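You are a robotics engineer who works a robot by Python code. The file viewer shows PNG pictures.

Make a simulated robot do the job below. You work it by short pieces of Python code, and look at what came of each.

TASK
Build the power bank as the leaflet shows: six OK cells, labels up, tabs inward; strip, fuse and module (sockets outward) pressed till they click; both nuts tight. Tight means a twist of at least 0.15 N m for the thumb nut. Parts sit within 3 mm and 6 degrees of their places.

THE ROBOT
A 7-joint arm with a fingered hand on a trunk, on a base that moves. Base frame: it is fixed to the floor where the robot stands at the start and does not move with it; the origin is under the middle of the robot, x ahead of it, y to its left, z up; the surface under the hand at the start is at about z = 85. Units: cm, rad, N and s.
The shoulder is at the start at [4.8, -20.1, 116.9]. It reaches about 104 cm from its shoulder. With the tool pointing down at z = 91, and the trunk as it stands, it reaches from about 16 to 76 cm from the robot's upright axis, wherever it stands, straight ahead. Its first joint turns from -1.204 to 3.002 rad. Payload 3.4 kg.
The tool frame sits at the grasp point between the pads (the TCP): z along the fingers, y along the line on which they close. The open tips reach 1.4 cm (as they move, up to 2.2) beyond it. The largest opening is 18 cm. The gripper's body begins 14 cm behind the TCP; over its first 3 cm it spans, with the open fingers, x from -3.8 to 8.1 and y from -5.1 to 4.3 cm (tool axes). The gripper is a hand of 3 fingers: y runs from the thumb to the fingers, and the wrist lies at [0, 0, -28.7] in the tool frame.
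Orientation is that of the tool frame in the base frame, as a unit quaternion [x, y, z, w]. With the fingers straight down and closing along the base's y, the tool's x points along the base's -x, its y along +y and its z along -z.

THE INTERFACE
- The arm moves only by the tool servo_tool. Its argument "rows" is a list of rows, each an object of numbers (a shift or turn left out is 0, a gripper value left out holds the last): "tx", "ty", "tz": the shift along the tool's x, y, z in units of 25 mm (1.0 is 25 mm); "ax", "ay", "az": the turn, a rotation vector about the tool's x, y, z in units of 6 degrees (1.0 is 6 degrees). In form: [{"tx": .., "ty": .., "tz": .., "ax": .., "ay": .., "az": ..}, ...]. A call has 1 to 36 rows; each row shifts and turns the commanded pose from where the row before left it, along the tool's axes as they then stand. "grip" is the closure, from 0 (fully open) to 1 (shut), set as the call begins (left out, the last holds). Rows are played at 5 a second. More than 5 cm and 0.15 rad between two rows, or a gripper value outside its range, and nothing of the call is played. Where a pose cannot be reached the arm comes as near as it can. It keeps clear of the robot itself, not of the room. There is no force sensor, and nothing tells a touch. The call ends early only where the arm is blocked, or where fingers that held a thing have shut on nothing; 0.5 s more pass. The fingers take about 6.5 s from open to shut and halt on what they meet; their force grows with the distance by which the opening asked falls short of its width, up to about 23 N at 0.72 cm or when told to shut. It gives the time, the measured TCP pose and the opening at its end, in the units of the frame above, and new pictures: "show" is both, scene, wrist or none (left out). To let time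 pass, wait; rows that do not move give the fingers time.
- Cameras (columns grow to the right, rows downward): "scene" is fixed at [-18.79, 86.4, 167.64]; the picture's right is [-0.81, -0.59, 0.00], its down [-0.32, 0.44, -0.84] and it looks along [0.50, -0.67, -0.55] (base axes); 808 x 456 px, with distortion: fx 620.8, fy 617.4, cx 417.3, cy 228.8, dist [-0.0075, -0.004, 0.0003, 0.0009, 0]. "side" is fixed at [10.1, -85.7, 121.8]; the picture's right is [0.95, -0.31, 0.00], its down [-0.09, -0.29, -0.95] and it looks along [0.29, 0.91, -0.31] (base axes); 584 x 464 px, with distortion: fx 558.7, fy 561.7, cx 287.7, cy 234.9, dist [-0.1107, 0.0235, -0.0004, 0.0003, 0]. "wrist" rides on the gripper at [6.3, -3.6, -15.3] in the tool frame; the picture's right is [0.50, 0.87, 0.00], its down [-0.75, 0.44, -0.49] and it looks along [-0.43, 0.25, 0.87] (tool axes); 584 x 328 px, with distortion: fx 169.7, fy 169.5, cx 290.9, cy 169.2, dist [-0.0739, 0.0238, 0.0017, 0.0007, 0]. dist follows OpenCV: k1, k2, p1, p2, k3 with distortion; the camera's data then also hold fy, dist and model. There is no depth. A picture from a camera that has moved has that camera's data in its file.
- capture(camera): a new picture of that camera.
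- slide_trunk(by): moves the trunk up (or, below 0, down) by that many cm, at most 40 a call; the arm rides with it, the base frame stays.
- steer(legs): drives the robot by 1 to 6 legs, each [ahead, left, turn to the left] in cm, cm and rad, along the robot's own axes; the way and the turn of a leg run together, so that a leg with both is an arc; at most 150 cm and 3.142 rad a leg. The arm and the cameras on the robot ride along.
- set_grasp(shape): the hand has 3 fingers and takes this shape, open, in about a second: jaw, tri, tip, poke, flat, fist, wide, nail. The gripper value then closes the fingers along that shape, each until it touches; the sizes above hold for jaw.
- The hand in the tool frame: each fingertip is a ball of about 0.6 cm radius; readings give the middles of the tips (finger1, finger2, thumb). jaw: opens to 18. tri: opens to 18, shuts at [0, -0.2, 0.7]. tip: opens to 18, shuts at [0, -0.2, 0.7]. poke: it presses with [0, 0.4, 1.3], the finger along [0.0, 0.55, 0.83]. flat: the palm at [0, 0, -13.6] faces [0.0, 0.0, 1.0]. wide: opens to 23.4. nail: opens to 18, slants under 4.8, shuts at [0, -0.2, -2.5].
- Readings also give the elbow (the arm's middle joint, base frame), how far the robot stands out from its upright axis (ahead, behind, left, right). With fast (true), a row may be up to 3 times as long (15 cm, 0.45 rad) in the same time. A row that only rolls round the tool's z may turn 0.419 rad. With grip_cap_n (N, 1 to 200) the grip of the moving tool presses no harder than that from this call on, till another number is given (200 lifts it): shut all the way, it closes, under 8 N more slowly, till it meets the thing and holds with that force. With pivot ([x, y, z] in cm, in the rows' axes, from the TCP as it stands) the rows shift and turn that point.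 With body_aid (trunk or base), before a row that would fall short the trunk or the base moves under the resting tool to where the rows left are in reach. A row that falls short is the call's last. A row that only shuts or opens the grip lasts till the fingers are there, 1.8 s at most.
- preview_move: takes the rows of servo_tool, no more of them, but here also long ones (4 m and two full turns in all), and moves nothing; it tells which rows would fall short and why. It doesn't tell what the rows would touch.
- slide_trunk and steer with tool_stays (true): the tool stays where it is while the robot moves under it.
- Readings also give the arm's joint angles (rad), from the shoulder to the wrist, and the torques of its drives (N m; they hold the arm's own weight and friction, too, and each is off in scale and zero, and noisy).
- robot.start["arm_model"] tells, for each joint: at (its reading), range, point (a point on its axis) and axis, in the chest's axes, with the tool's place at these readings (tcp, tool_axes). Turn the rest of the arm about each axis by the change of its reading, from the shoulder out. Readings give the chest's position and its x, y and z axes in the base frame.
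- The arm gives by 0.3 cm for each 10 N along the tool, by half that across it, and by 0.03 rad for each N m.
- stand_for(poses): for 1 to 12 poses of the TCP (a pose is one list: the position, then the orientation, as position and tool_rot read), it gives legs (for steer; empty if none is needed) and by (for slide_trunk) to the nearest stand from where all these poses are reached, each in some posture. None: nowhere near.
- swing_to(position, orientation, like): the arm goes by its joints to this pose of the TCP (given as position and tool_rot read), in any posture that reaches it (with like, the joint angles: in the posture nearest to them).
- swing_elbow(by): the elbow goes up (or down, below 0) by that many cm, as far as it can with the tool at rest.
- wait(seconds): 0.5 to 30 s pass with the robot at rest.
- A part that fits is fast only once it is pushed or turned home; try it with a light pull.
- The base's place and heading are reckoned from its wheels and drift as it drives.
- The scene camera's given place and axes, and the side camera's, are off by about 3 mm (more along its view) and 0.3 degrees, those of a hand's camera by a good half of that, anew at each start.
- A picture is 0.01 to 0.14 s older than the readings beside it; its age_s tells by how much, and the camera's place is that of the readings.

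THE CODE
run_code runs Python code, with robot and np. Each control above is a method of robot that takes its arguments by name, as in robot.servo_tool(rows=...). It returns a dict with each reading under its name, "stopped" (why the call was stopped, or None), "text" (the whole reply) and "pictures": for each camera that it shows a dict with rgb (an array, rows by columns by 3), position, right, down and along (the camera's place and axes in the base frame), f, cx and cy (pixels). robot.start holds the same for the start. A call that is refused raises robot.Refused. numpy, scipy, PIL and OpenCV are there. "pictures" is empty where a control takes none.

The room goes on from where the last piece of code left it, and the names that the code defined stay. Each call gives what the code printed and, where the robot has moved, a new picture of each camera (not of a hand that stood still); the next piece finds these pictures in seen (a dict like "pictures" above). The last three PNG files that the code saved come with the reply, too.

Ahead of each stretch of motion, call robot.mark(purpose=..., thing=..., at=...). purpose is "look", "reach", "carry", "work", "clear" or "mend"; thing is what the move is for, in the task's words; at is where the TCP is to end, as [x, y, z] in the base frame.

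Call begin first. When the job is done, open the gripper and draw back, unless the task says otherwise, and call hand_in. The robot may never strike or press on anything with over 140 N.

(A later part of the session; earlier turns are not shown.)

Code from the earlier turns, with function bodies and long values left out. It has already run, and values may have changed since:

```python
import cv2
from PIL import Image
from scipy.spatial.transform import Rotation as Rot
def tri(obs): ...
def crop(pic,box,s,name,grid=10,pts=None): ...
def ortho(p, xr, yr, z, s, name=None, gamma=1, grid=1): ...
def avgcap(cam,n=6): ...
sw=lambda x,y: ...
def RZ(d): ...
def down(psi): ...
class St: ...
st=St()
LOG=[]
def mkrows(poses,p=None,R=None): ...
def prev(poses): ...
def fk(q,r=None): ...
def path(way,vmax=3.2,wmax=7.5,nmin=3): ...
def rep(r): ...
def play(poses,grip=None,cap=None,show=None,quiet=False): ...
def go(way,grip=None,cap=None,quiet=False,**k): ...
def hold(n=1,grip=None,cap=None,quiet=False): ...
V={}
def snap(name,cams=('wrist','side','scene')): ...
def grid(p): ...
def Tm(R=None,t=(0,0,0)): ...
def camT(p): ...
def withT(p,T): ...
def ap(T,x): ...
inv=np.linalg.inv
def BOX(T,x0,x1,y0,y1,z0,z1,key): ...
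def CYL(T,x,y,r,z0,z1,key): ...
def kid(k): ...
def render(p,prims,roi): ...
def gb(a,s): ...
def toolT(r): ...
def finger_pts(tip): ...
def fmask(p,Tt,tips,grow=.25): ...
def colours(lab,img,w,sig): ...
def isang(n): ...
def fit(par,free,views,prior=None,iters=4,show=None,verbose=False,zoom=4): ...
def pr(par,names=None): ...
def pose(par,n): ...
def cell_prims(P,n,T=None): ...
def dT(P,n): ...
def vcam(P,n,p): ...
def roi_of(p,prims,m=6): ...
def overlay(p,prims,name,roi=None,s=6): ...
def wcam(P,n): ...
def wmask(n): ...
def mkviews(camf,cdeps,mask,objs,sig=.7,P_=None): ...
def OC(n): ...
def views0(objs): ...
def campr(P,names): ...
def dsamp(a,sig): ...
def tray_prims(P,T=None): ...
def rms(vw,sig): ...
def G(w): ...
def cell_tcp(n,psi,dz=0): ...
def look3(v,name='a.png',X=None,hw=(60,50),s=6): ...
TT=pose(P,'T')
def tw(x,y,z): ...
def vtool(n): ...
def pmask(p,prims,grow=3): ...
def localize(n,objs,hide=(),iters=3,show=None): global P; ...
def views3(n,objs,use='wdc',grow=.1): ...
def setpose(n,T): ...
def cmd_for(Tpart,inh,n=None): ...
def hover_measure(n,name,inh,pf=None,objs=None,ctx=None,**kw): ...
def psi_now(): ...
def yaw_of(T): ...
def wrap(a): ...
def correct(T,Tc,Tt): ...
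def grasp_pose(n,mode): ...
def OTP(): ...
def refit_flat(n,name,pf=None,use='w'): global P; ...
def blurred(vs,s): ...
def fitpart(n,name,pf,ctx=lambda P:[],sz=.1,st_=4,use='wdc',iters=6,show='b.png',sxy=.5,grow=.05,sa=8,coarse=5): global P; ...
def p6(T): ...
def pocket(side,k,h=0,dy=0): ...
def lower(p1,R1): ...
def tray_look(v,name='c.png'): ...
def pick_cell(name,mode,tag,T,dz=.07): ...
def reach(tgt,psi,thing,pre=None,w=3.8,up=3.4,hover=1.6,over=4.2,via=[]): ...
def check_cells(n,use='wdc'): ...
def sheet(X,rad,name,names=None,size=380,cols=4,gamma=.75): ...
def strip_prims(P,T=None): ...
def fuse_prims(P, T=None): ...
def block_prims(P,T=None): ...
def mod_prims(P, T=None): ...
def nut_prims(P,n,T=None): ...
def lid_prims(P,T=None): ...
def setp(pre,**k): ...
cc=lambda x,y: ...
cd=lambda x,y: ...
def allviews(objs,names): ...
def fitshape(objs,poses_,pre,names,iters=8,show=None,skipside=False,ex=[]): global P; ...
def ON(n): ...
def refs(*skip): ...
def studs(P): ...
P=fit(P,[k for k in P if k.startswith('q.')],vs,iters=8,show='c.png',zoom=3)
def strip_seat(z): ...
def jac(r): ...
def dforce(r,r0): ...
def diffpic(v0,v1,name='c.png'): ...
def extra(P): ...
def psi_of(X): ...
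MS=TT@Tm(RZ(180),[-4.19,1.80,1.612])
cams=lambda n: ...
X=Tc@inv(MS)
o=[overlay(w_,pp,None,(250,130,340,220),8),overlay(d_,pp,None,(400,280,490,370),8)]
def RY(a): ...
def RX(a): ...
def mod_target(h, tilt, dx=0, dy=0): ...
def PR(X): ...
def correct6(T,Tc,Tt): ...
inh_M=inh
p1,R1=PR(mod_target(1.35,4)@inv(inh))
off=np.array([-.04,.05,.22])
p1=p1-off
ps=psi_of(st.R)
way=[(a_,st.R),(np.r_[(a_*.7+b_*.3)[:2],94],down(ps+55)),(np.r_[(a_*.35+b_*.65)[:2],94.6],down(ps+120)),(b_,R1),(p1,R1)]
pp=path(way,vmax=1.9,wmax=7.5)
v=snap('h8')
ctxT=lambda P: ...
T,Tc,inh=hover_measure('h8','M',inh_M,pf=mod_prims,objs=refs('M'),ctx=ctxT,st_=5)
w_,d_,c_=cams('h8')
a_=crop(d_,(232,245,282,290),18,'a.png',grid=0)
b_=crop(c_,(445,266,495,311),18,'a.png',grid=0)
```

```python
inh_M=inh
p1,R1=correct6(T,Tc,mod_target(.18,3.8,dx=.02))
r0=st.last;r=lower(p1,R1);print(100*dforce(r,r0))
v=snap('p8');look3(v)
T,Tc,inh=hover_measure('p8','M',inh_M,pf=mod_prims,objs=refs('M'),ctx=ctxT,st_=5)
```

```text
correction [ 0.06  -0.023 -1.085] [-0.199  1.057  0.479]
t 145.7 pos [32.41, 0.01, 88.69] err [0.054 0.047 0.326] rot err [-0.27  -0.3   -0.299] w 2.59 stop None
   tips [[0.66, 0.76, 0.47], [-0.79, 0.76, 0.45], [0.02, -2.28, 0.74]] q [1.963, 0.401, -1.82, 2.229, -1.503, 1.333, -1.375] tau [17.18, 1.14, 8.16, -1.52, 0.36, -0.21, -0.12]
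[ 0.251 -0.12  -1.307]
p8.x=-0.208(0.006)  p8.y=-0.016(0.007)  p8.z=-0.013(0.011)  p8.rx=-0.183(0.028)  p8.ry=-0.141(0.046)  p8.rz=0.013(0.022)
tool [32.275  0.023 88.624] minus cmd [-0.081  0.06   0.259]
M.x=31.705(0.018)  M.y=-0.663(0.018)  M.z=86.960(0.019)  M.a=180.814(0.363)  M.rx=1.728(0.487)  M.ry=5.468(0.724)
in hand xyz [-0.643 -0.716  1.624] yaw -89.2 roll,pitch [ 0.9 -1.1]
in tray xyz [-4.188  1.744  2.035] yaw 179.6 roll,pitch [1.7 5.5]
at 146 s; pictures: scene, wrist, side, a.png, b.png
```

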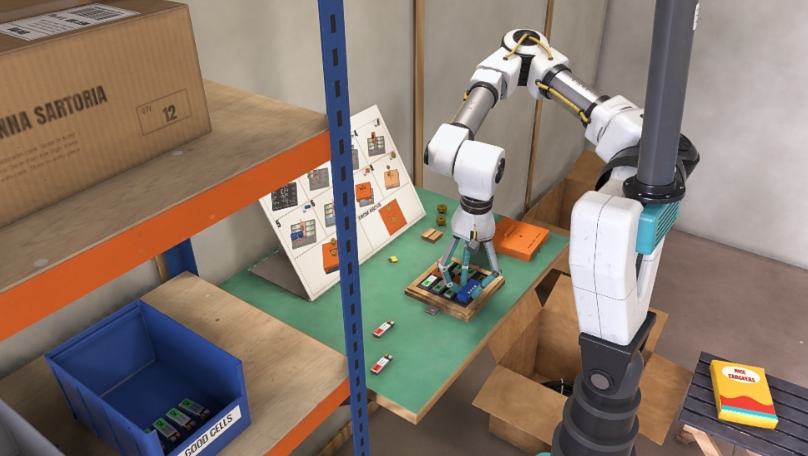

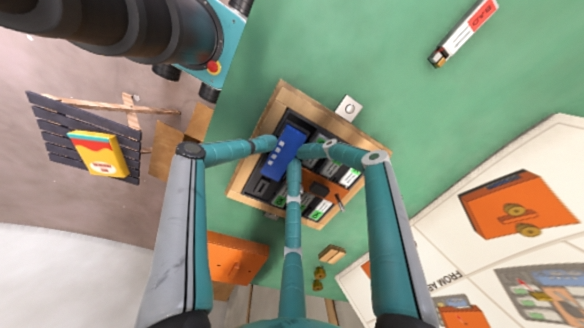

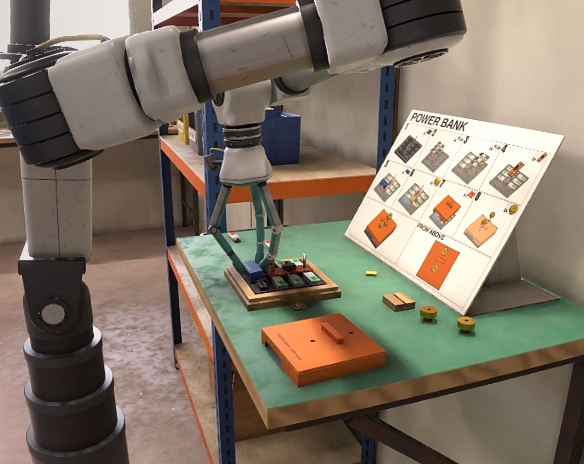

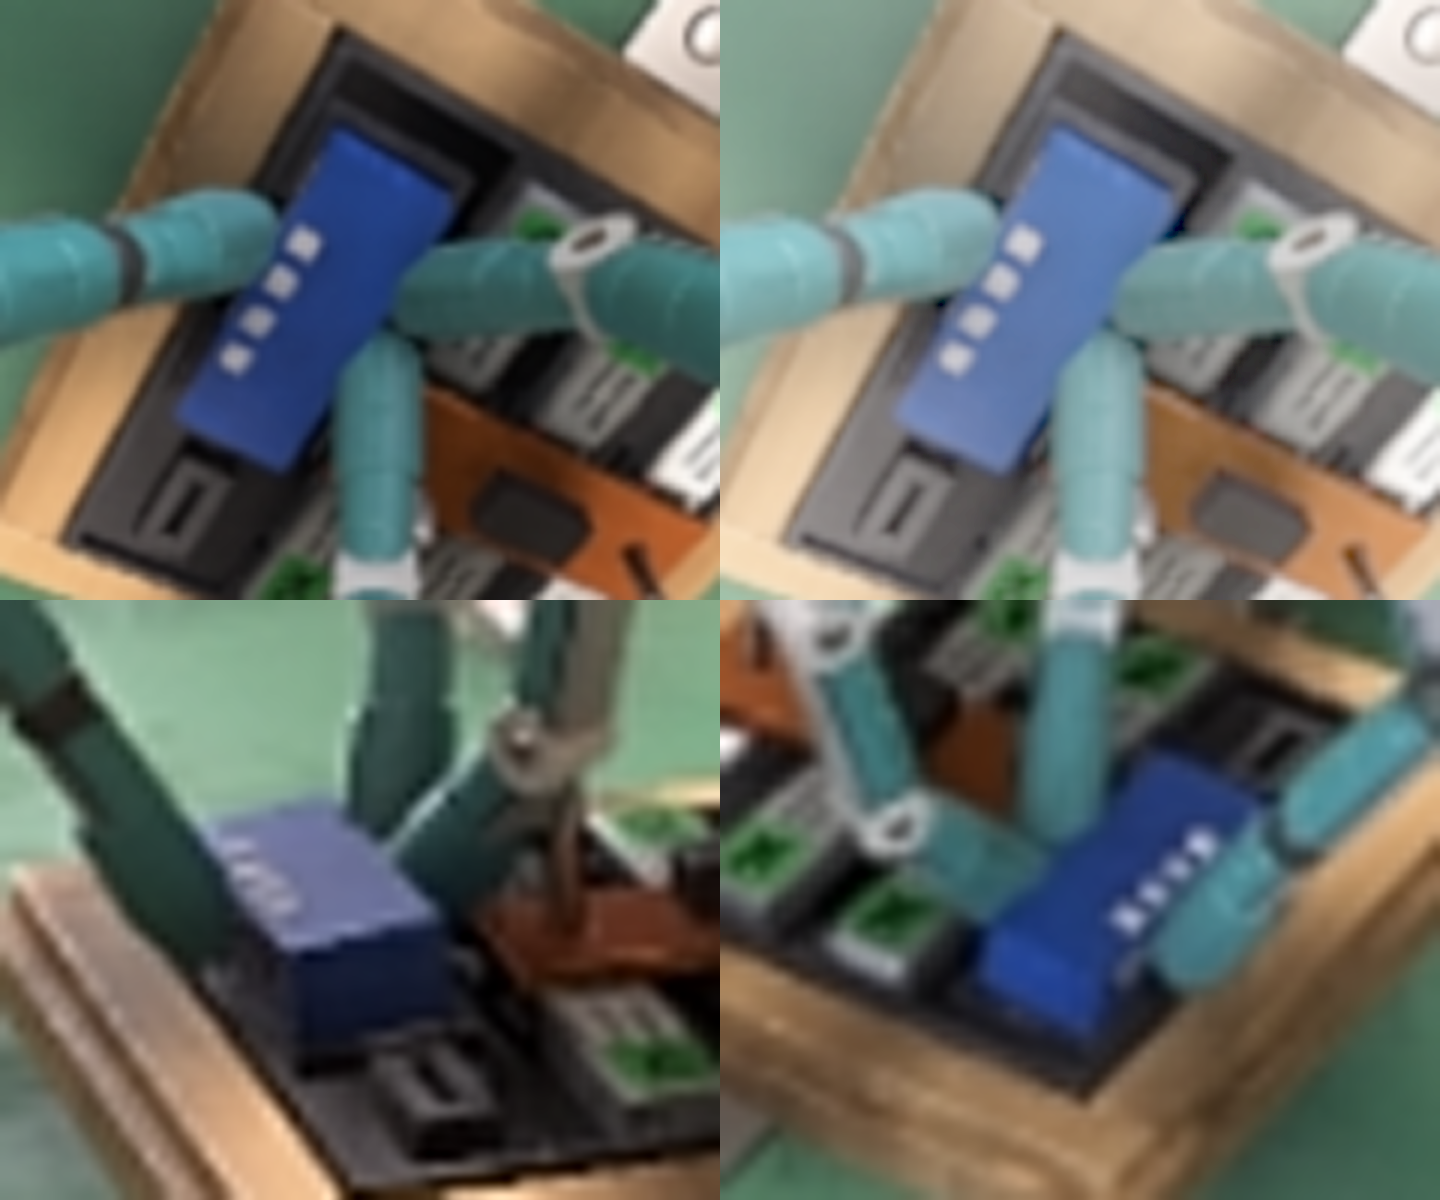

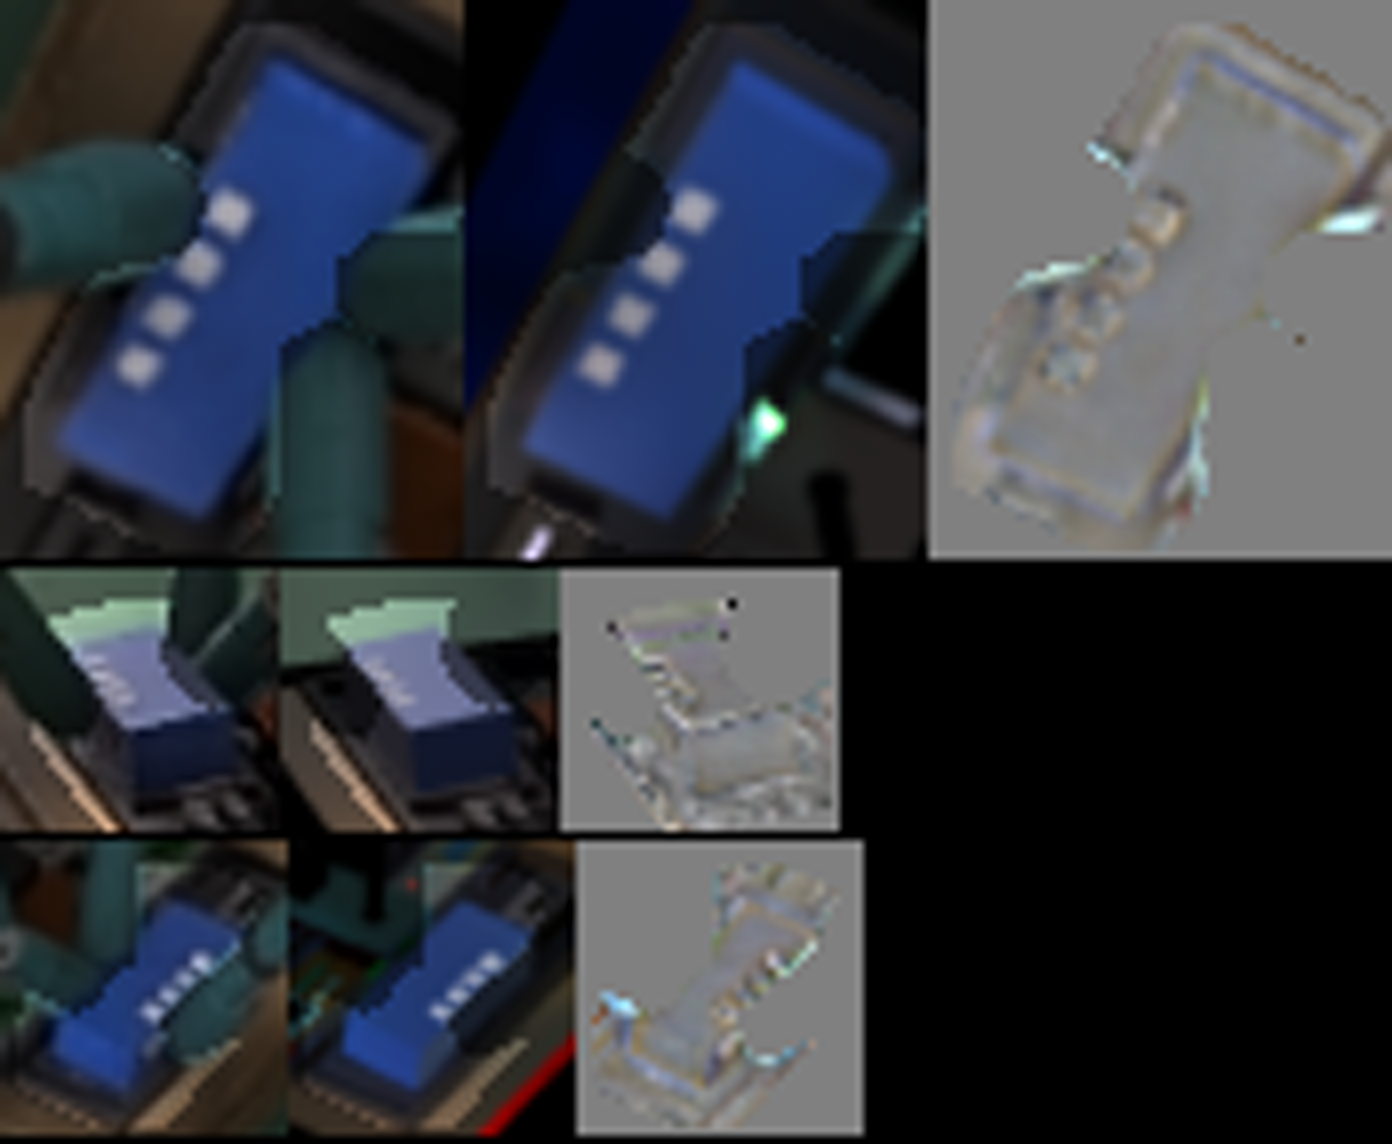

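```python
d=TT[:3,:3]@np.array([0,.14,-.03])
r=play([(st.p+d*.6,RZ(.2)*st.R),(st.p+d,RZ(.35)*st.R)]);print(100*dforce(r,r0))
v=snap('p8b');look3(v)
T,Tc,inh=hover_measure('p8b','M',inh_M,pf=mod_prims,objs=refs('M'),ctx=ctxT,st_=5,show=None)
```

```text
t 146.4 pos [32.39, 0.06, 88.67] err [ 0.037 -0.043  0.336] rot err [-0.372 -0.058 -0.167] w 2.63 stop None
   tips [[0.61, 0.83, 0.49], [-0.79, 0.76, 0.45], [0.02, -2.28, 0.74]] q [1.962, 0.401, -1.819, 2.227, -1.503, 1.333, -1.384] tau [16.48, 0.46, 7.84, -2.1, 0.37, -0.45, -0.15]
[ 0.144  0.737 -2.92 ]
p8b.x=-0.097(0.010)  p8b.y=-0.054(0.017)  p8b.z=0.033(0.017)  p8b.rx=-0.166(0.044)  p8b.ry=-0.120(0.061)  p8b.rz=0.061(0.036)
tool [32.27   0.063 88.6  ] minus cmd [-0.084 -0.039  0.266]
M.x=31.703(0.019)  M.y=-0.631(0.017)  M.z=86.963(0.021)  M.a=180.983(0.359)  M.rx=1.334(0.499)  M.ry=5.157(0.776)
in hand xyz [-0.649 -0.713  1.599] yaw -88.9 roll,pitch [ 0.6 -0.9]
in tray xyz [-4.189  1.775  2.038] yaw 179.8 roll,pitch [1.3 5.2]
at 146 s; pictures: scene, wrist, side, a.png
```

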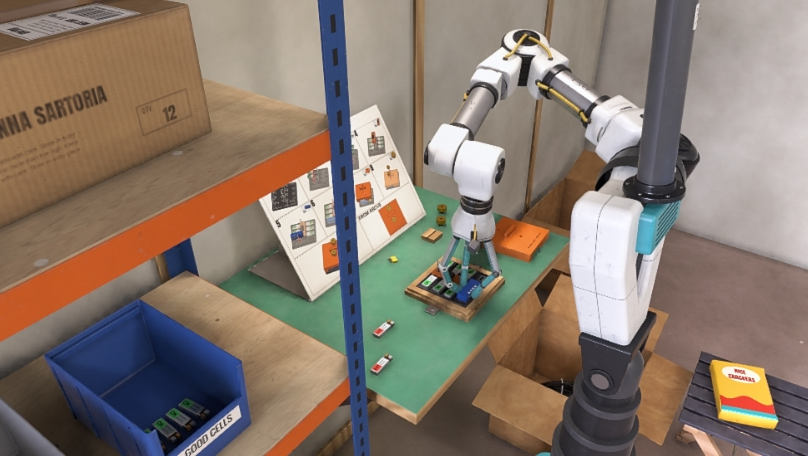

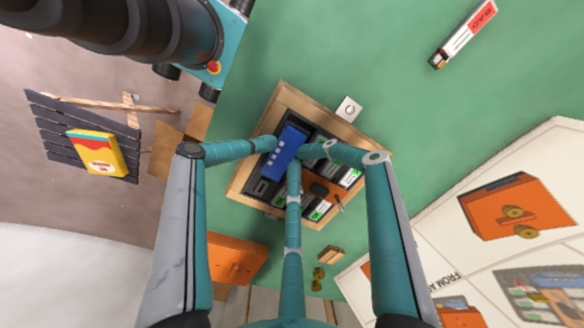

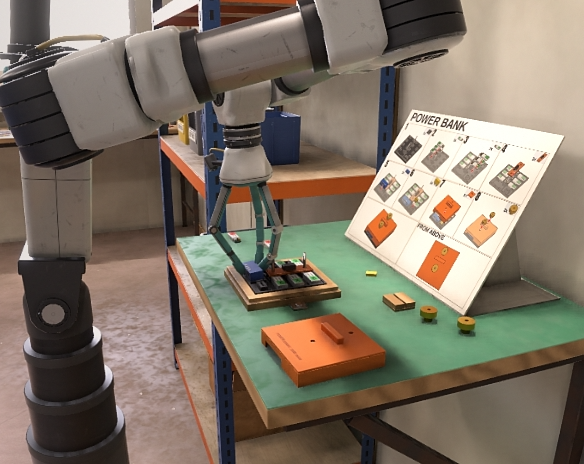

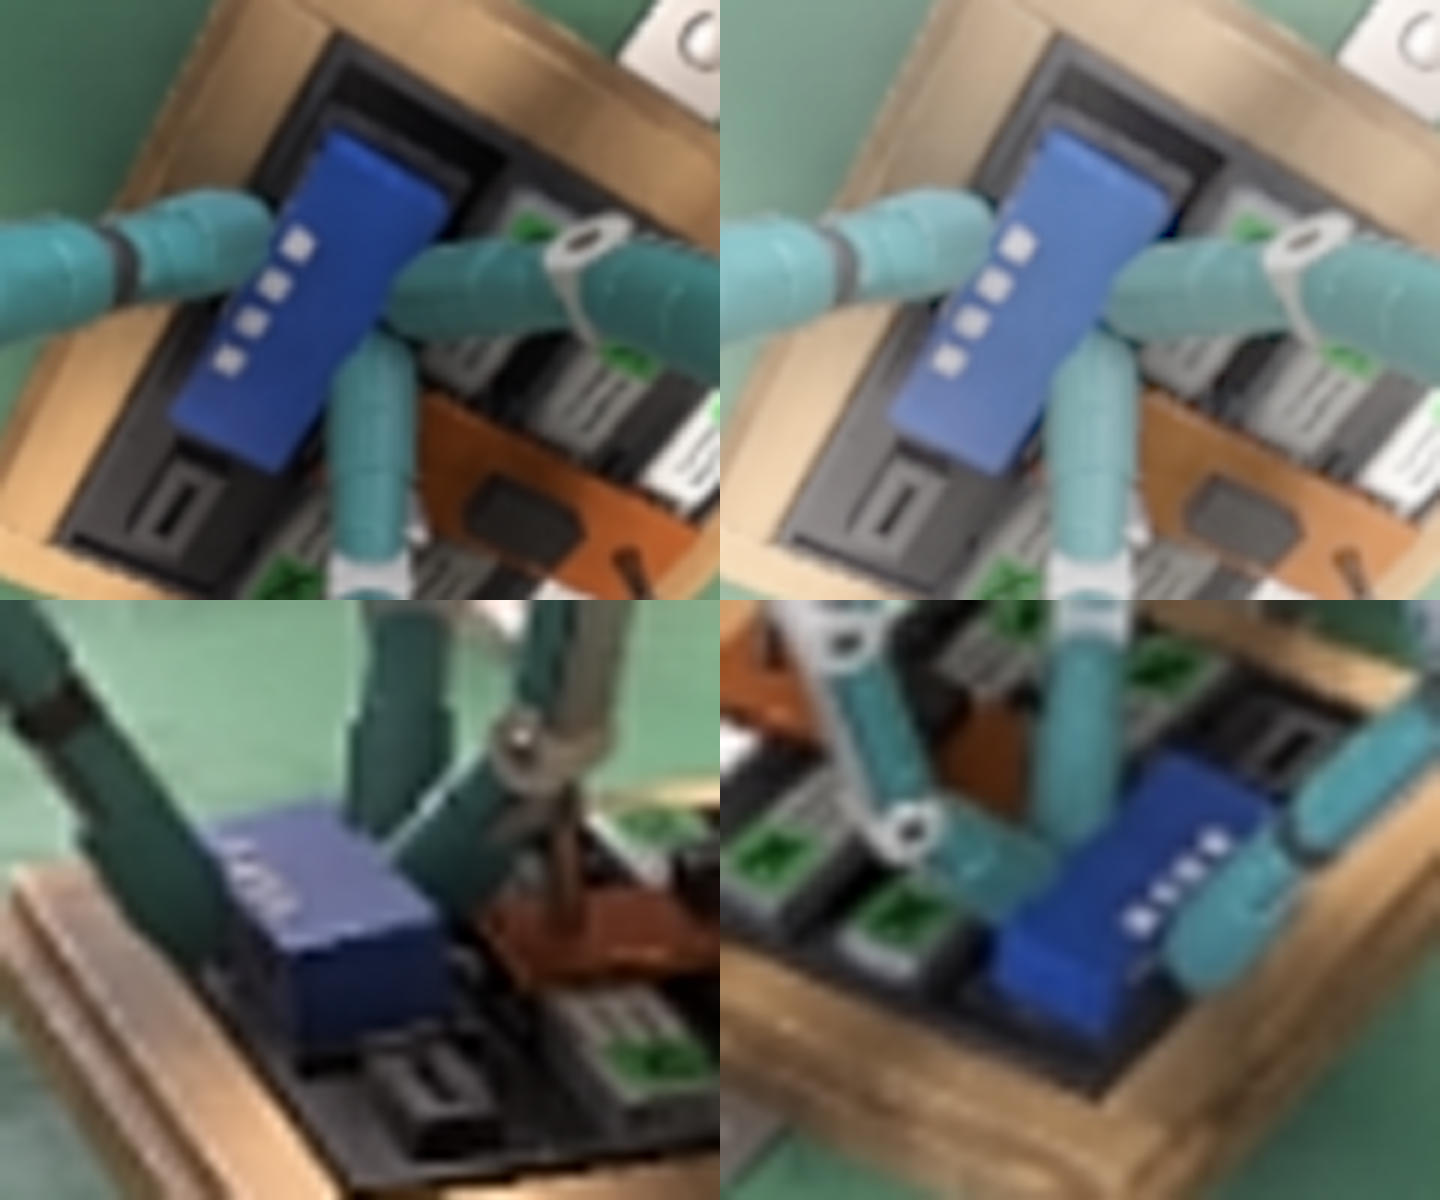

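```python
def gam(p,g=.55):
    q=dict(p);q['rgb']=(255*(p['rgb']/255.)**g).astype(np.uint8);return q
v['side']=avgcap('side',10);v['scene']=avgcap('scene',10)
w_,d_,c_=cams('p8b')
ribs=[q for q in tray_prims(P) if q[4]=='rib' and q[3][0]<-2.7]
pp=ribs+mod_prims(P)[:1]
rows=[]
for p_,roi in ((w_,(250,110,320,190)),(d_,(238,257,273,297)),(c_,(450,272,485,312))):
    s=int(round(560/(roi[2]-roi[0])))
    a_=crop(gam(p_),roi,s,'a.png',grid=0);b_=cv2.resize(overlay(gam(p_),pp,None,roi,s),a_.shape[1::-1]);rows.append(np.vstack([a_,b_]))
Image.fromarray(np.hstack(rows)).save('a.png')
# the empty pocket in earlier views
o=[]
for n in ['a7','h7','p7','r7','r6','p6','h6','r2']:
    try: o.append(ortho(wcam(P,n),(29.2,34.2),(-4.5,3.5),P['W.z']+2.02,110,gamma=.5,grid=0))
    except Exception as e: print(n,e)
Image.fromarray(np.vstack([np.hstack(o[i:i+2]) for i in range(0,6,2)])).save('b.png')
```

```text
at 146 s; pictures: a.png, b.png
```

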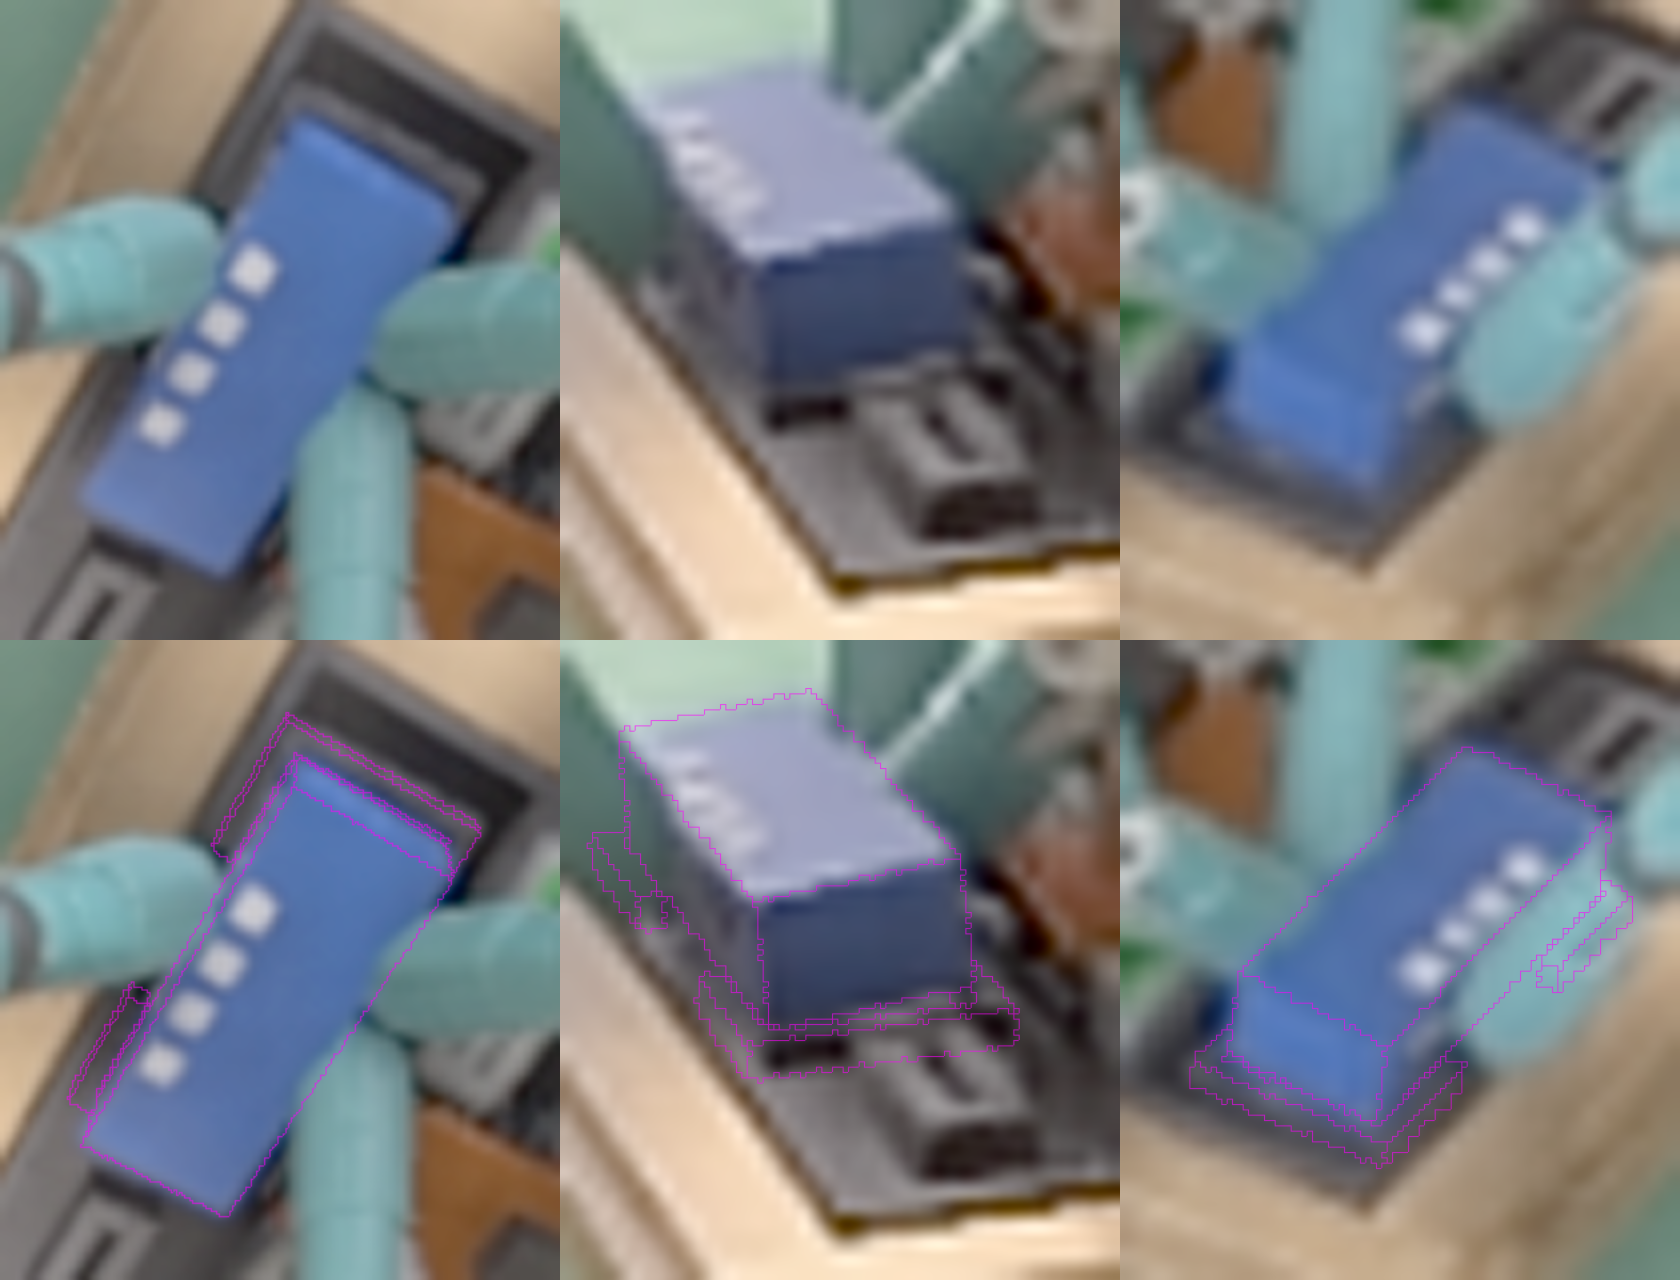

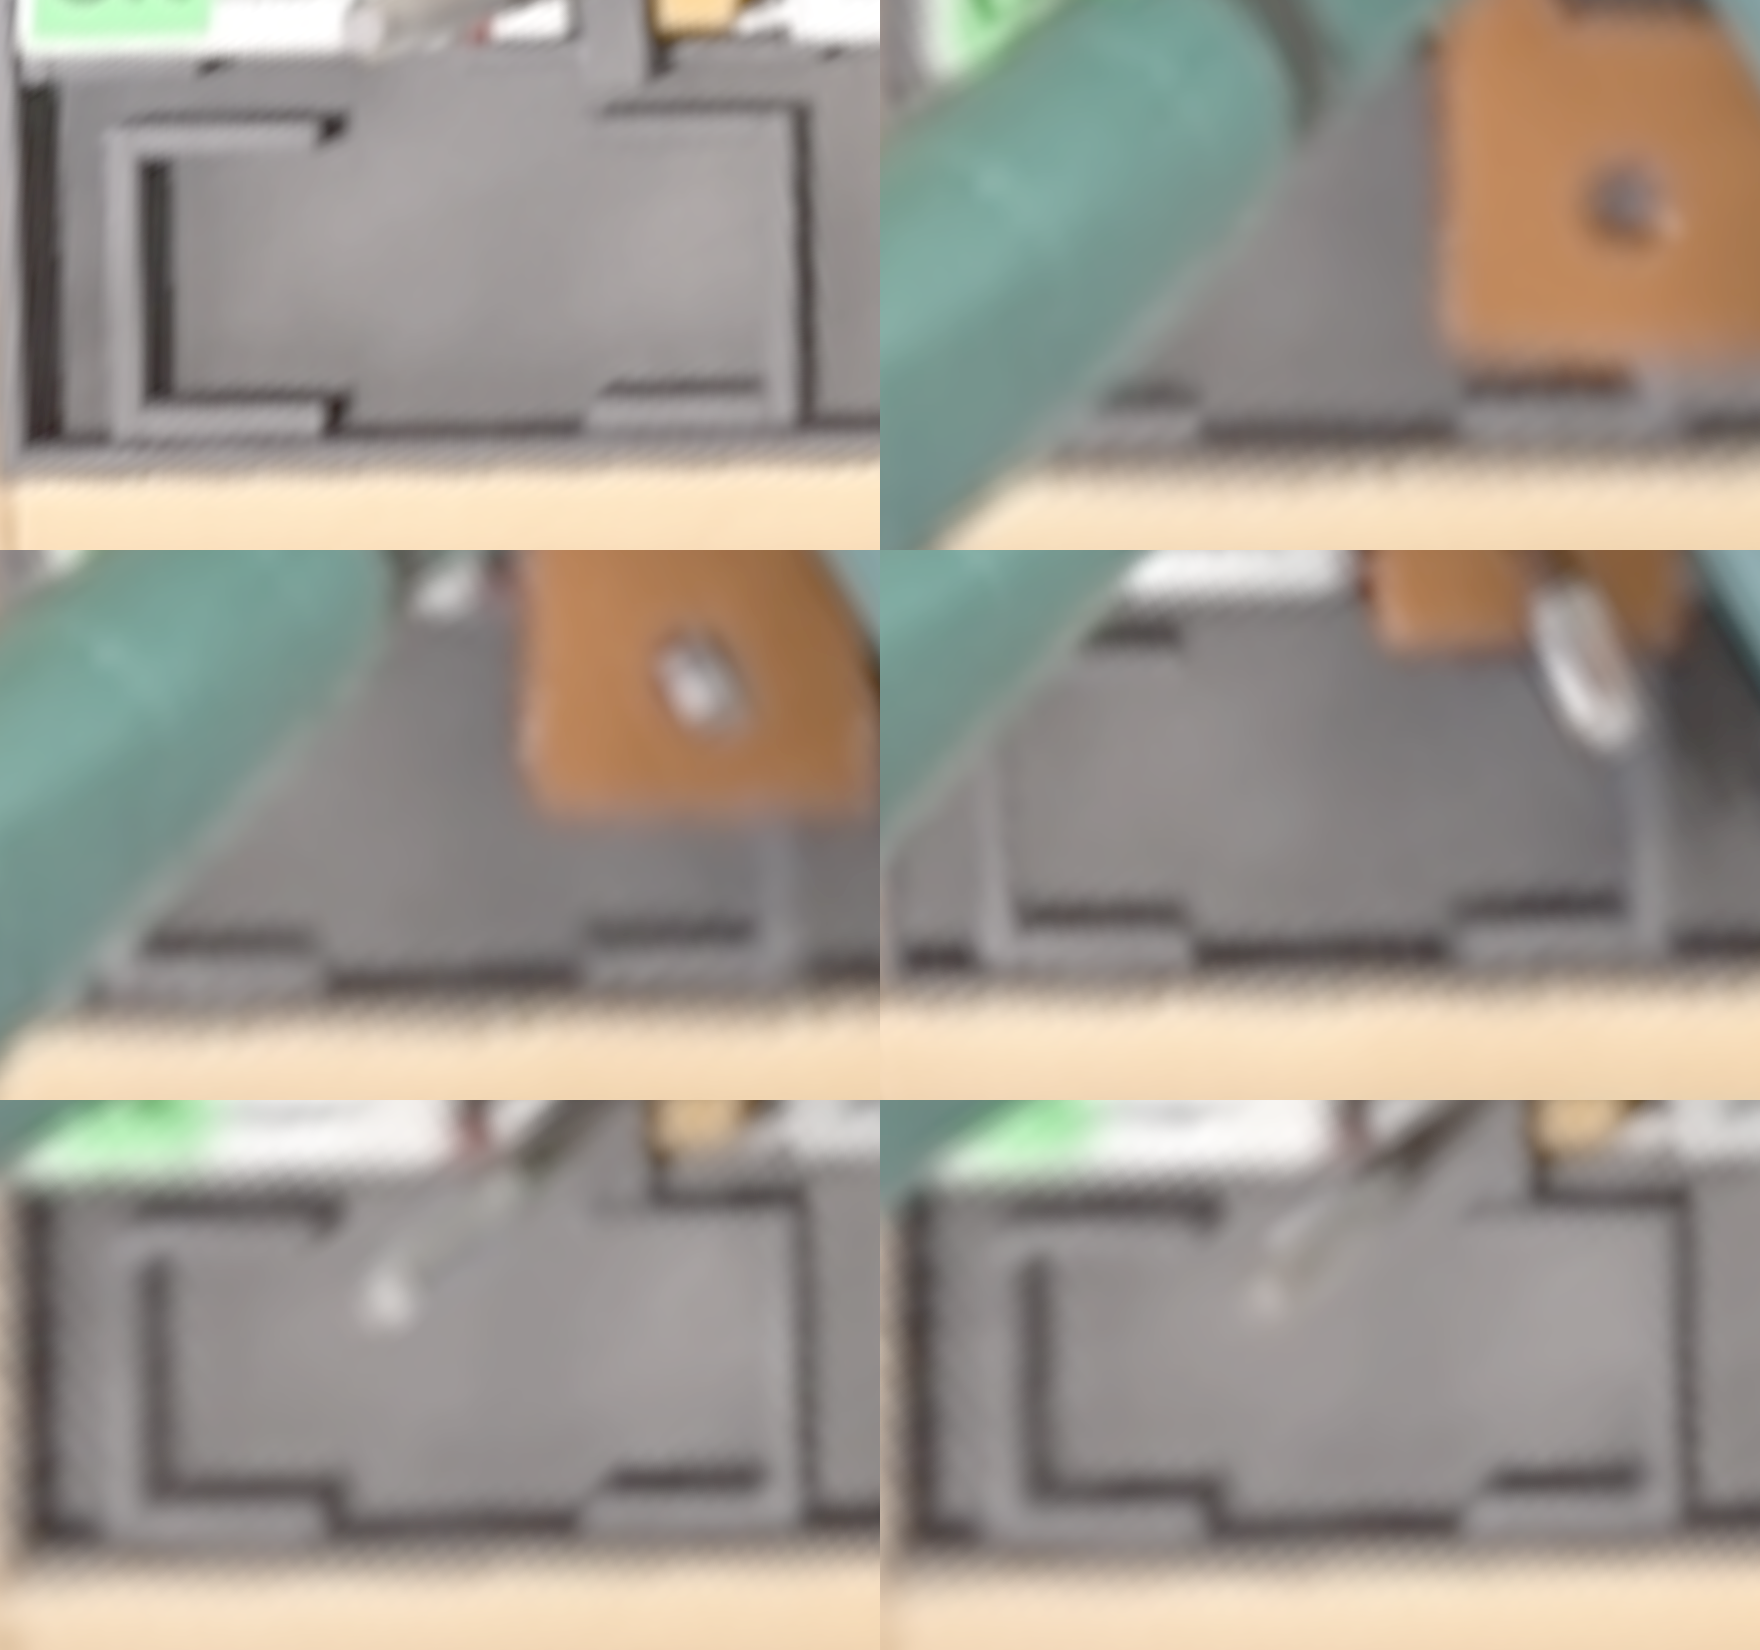

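```python
def ecc(a,b,roi,mask=None,init=(0,0),ch=None):
    x0,y0,x1,y1=roi;f=lambda im:(im.astype(np.float32).mean(2) if ch is None else im[...,ch].astype(np.float32))
    A_=f(a)[y0:y1,x0:x1];W_=np.array([[1,0,x0+init[0]],[0,1,y0+init[1]]],np.float32)
    try: c,W_=cv2.findTransformECC(A_,f(b),W_,cv2.MOTION_TRANSLATION,(3,200,1e-6),None,1)
    except Exception as e: return None
    return np.round(W_[:,2]-[x0,y0],2),round(c,3)
for n in ('p8','p8b'):
    print(n,'wrist LED',[ecc(V['h8']['wrist']['rgb'],V[n]['wrist']['rgb'],r_,ch=0) for r_ in [(276,139,286,148),(265,158,275,168)]])
    print(' side near end',ecc(V['h8']['side']['rgb'],V[n]['side']['rgb'],(250,263,262,272),init=(0,5)),'thumb joint',ecc(V['h8']['side']['rgb'],V[n]['side']['rgb'],(222,240,238,255),init=(0,5)),'f2 joint',ecc(V['h8']['side']['rgb'],V[n]['side']['rgb'],(266,246,275,255),init=(0,5)))
o=[]
for n in ('h8','p8','p8b'):
    o.append(np.vstack([crop(gam(V[n]['side'],.7),(230,245,280,290),12,'a.png'),crop(gam(V[n]['scene'],.7),(445,266,495,311),12,'a.png'),crop(gam(V[n]['wrist'],.7),(255,120,315,185),10,'a.png')]))
Image.fromarray(np.hstack(o)).save('a.png')
for l in LOG[-22:]: print(np.round(l[0],2),np.round(np.array(l[3]['position'])-l[0],2),l[2])
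```

```text
p8 wrist LED [(array([0.18, 0.04]), 0.99), (array([0.18, 0.24]), 0.991)]
 side near end (array([-0.15,  4.77]), 0.986) thumb joint (array([-3.79, -0.82]), 0.907) f2 joint (array([0.66, 5.33]), 0.796)
p8b wrist LED [(array([0.17, 0.29]), 0.992), (array([0.04, 0.53]), 0.988)]
 side near end (array([-0.11,  4.8 ]), 0.985) thumb joint (array([-4.18, -1.04]), 0.906) f2 joint (array([0.77, 5.52]), 0.765)
[ 31.41 -15.32  87.89] [0.04 0.01 0.26] 0.8388888888888889
[ 31.43 -15.32  86.32] [0.07 0.01 0.4 ] None
[ 31.43 -15.32  86.32] [-0.02  0.01  0.33] 1
[ 31.37 -15.32  85.99] [0.03 0.05 0.63] 1
[ 31.37 -15.32  85.99] [0.21 0.11 0.66] 1
[ 31.37 -15.32  87.29] [ 0.1  -0.04  0.24] None
[37.84 -2.75 92.41] [-0.   -0.03  0.35] None
[37.89 -2.66 91.13] [-0.05  0.05  0.15] None
[37.89 -2.69 88.81] [-0.15 -0.09  0.28] None
[37.89 -2.69 87.96] [-0.16  0.04  1.16] None
[37.89 -2.69 89.11] [-0.01 -0.13  0.09] None
[37.89 -2.69 89.26] [-0.11  0.05  0.17] None
[37.89 -2.69 88.71] [0.08 0.03 0.36] None
[37.89 -2.69 88.93] [-0.07 -0.12  0.16] 0.8388888888888889
[37.89 -2.69 88.93] [-0.01 -0.01  0.26] 0.8388888888888889
[38.12 -3.16 92.35] [0.   0.14 0.22] None
[ 51.09 -30.3   88.47] [-0.1   0.03  0.22] 0.75
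[ 51.15 -30.26  86.6 ] [0.01 0.01 0.2 ] None
[ 51.15 -30.26  86.6 ] [-0.05  0.2   0.16] 1
[32.3  -0.01 89.45] [0.01 0.01 0.23] None
[32.36 -0.04 88.36] [0.05 0.05 0.33] None
[32.35  0.1  88.33] [ 0.04 -0.04  0.34] None
at 146 s; pictures: a.png
```

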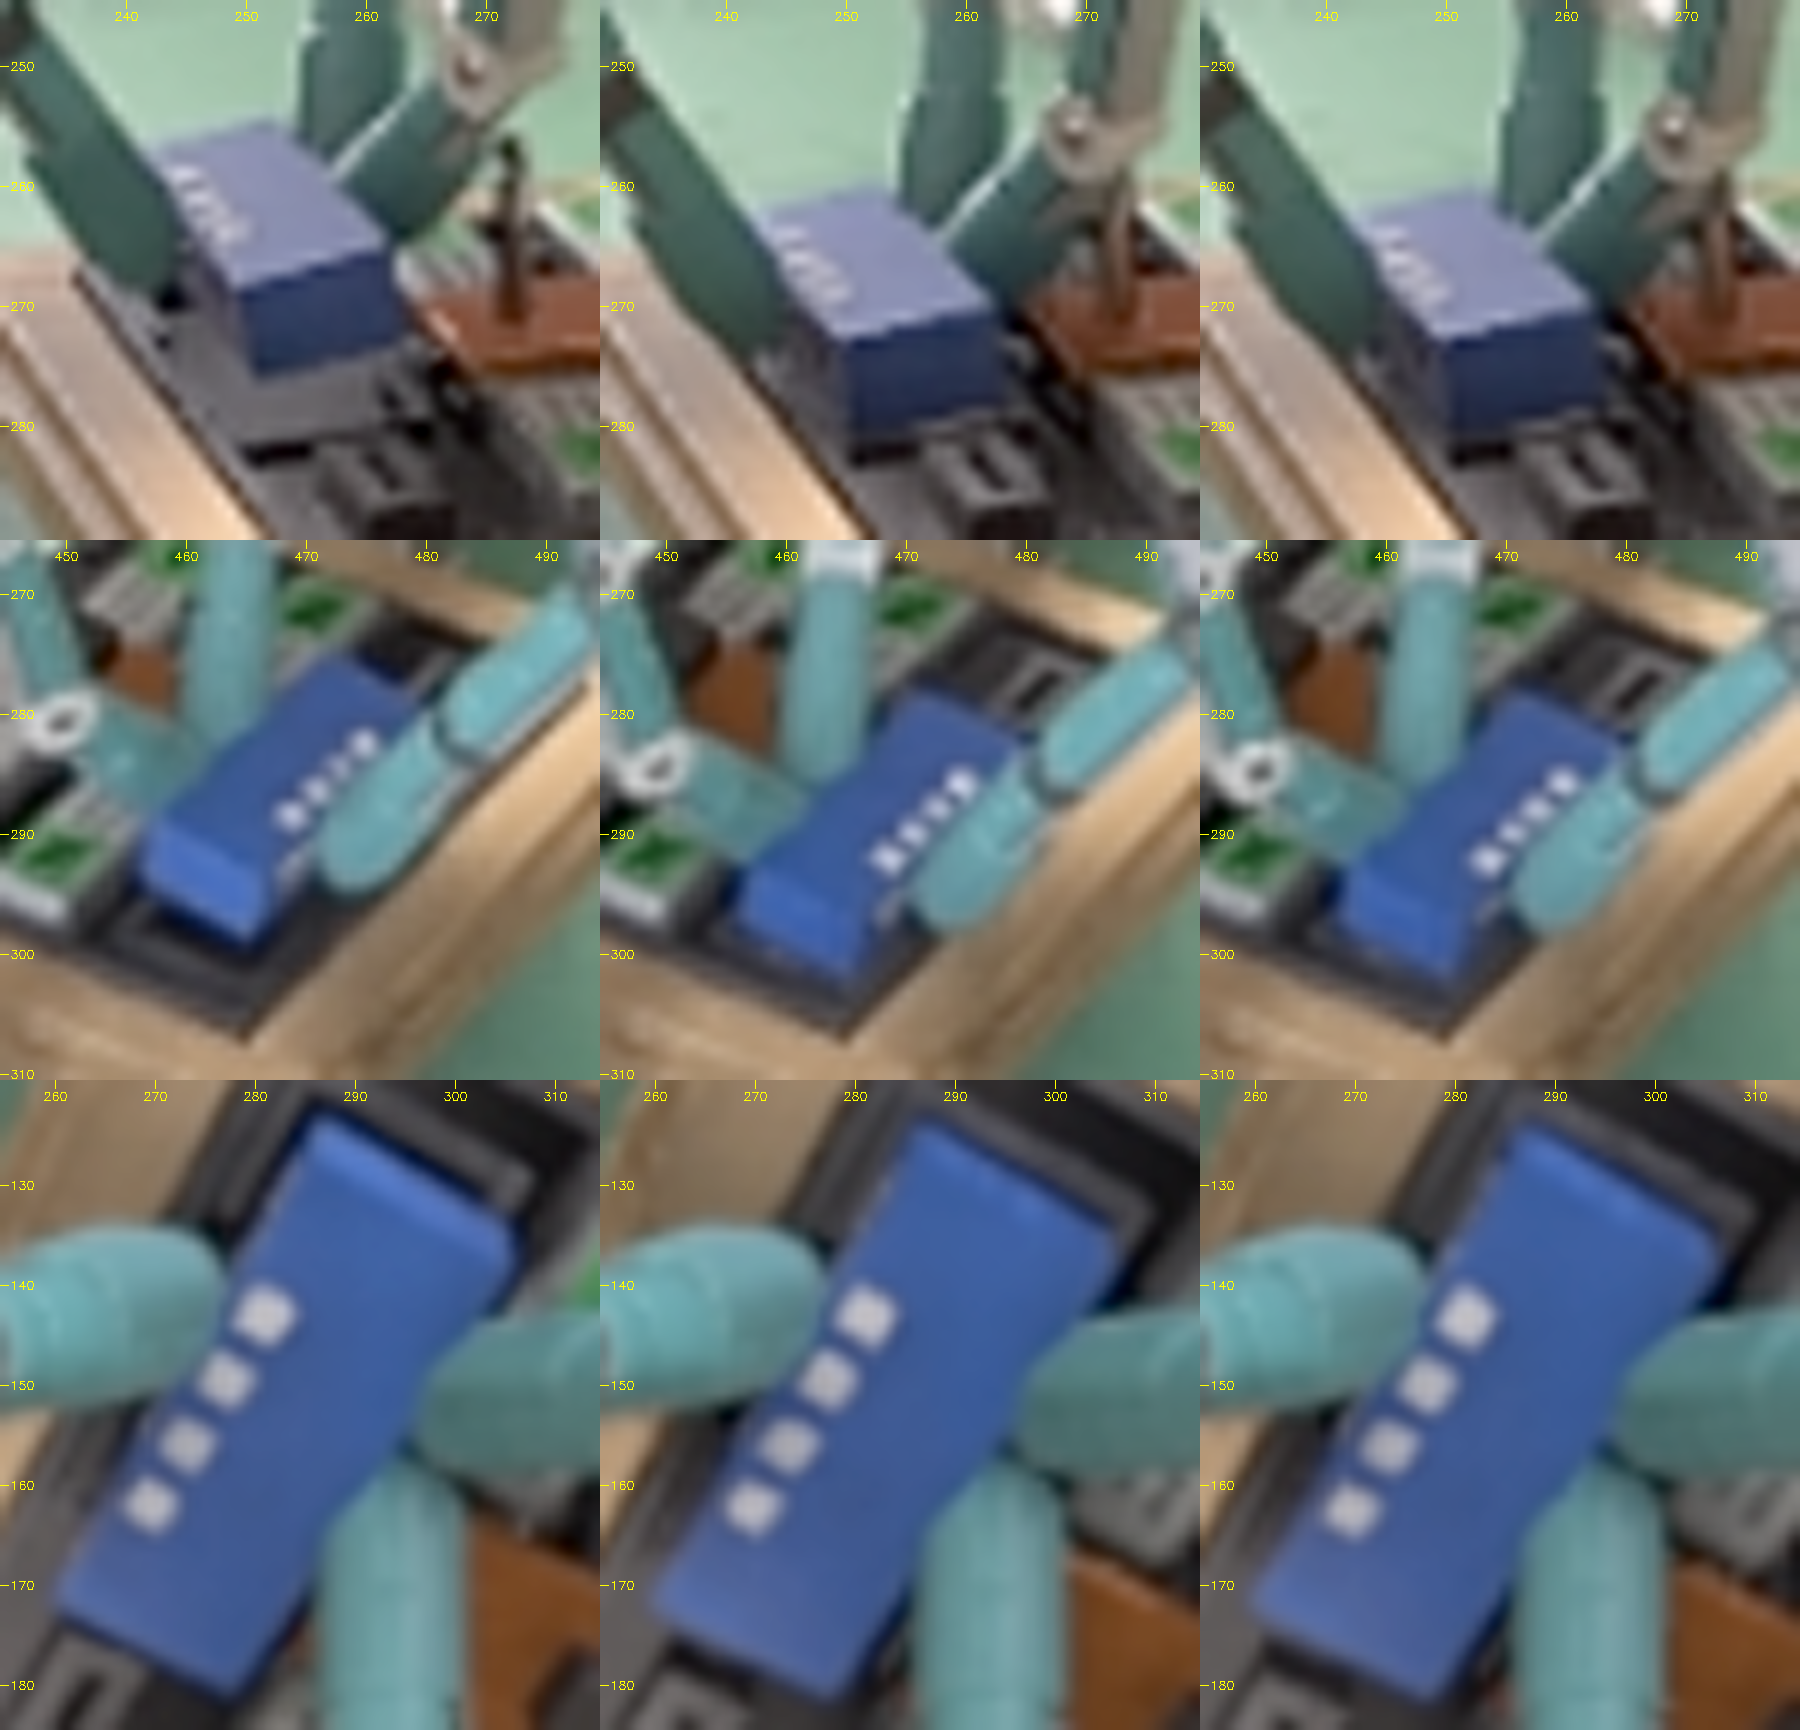

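```python
def about(pv,R,d=(0,0,0),base=None):
    p_,R_=base or (st.p,st.R);pv=np.array(pv,float);return pv+R.apply(p_-pv)+d,R*R_
RT=Rot.from_matrix(TT[:3,:3]);pv=ap(TT,[-5.29,4.6,1.9])
d=RT.apply([.03,-.07,0])
pp=[about(pv,RT*RX(-1.6)*RT.inv(),d*.5),about(pv,RZ(.3)*RT*RX(-2.8)*RT.inv(),d),about(pv,RZ(.35)*RT*RX(-2.8)*RT.inv(),d),about(pv,RZ(.35)*RT*RX(-1.2)*RT.inv(),d),about(pv,RZ(.35),d+[0,0,-.03])]
r=play(pp);print(100*dforce(r,r0))
v=snap('p8c');look3(v)
T,Tc,inh=hover_measure('p8c','M',inh_M,pf=mod_prims,objs=refs('M'),ctx=ctxT,st_=5,show=None)
print(' side near end',ecc(V['h8']['side']['rgb'],v['side']['rgb'],(250,263,262,272),init=(0,5)))
```

```text
t 147.8 pos [32.41, -0.01, 88.7] err [ 0.013 -0.054  0.396] rot err [-0.144 -0.133 -0.022] w 2.62 stop None
   tips [[0.61, 0.83, 0.49], [-0.79, 0.76, 0.45], [0.02, -2.28, 0.74]] q [1.958, 0.403, -1.817, 2.227, -1.506, 1.333, -1.395] tau [17.37, 1.31, 8.08, -1.87, 0.13, -0.36, -0.11]
[ 0.92   0.503 -1.933]
p8c.x=-0.023(0.007)  p8c.y=-0.031(0.011)  p8c.z=-0.036(0.013)  p8c.rx=-0.220(0.033)  p8c.ry=-0.071(0.054)  p8c.rz=-0.021(0.027)
tool [32.255  0.083 88.612] minus cmd [-0.142  0.039  0.307]
M.x=31.701(0.018)  M.y=-0.596(0.018)  M.z=86.943(0.019)  M.a=181.428(0.360)  M.rx=0.225(0.519)  M.ry=5.267(0.751)
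in hand xyz [-0.629 -0.709  1.629] yaw -88.7 roll,pitch [-0.5 -1. ]
in tray xyz [-4.19   1.811  2.019] yaw -179.8 roll,pitch [0.2 5.3]
 side near end (array([0.26, 5.27]), 0.991)
at 148 s; pictures: scene, wrist, side, a.png
```

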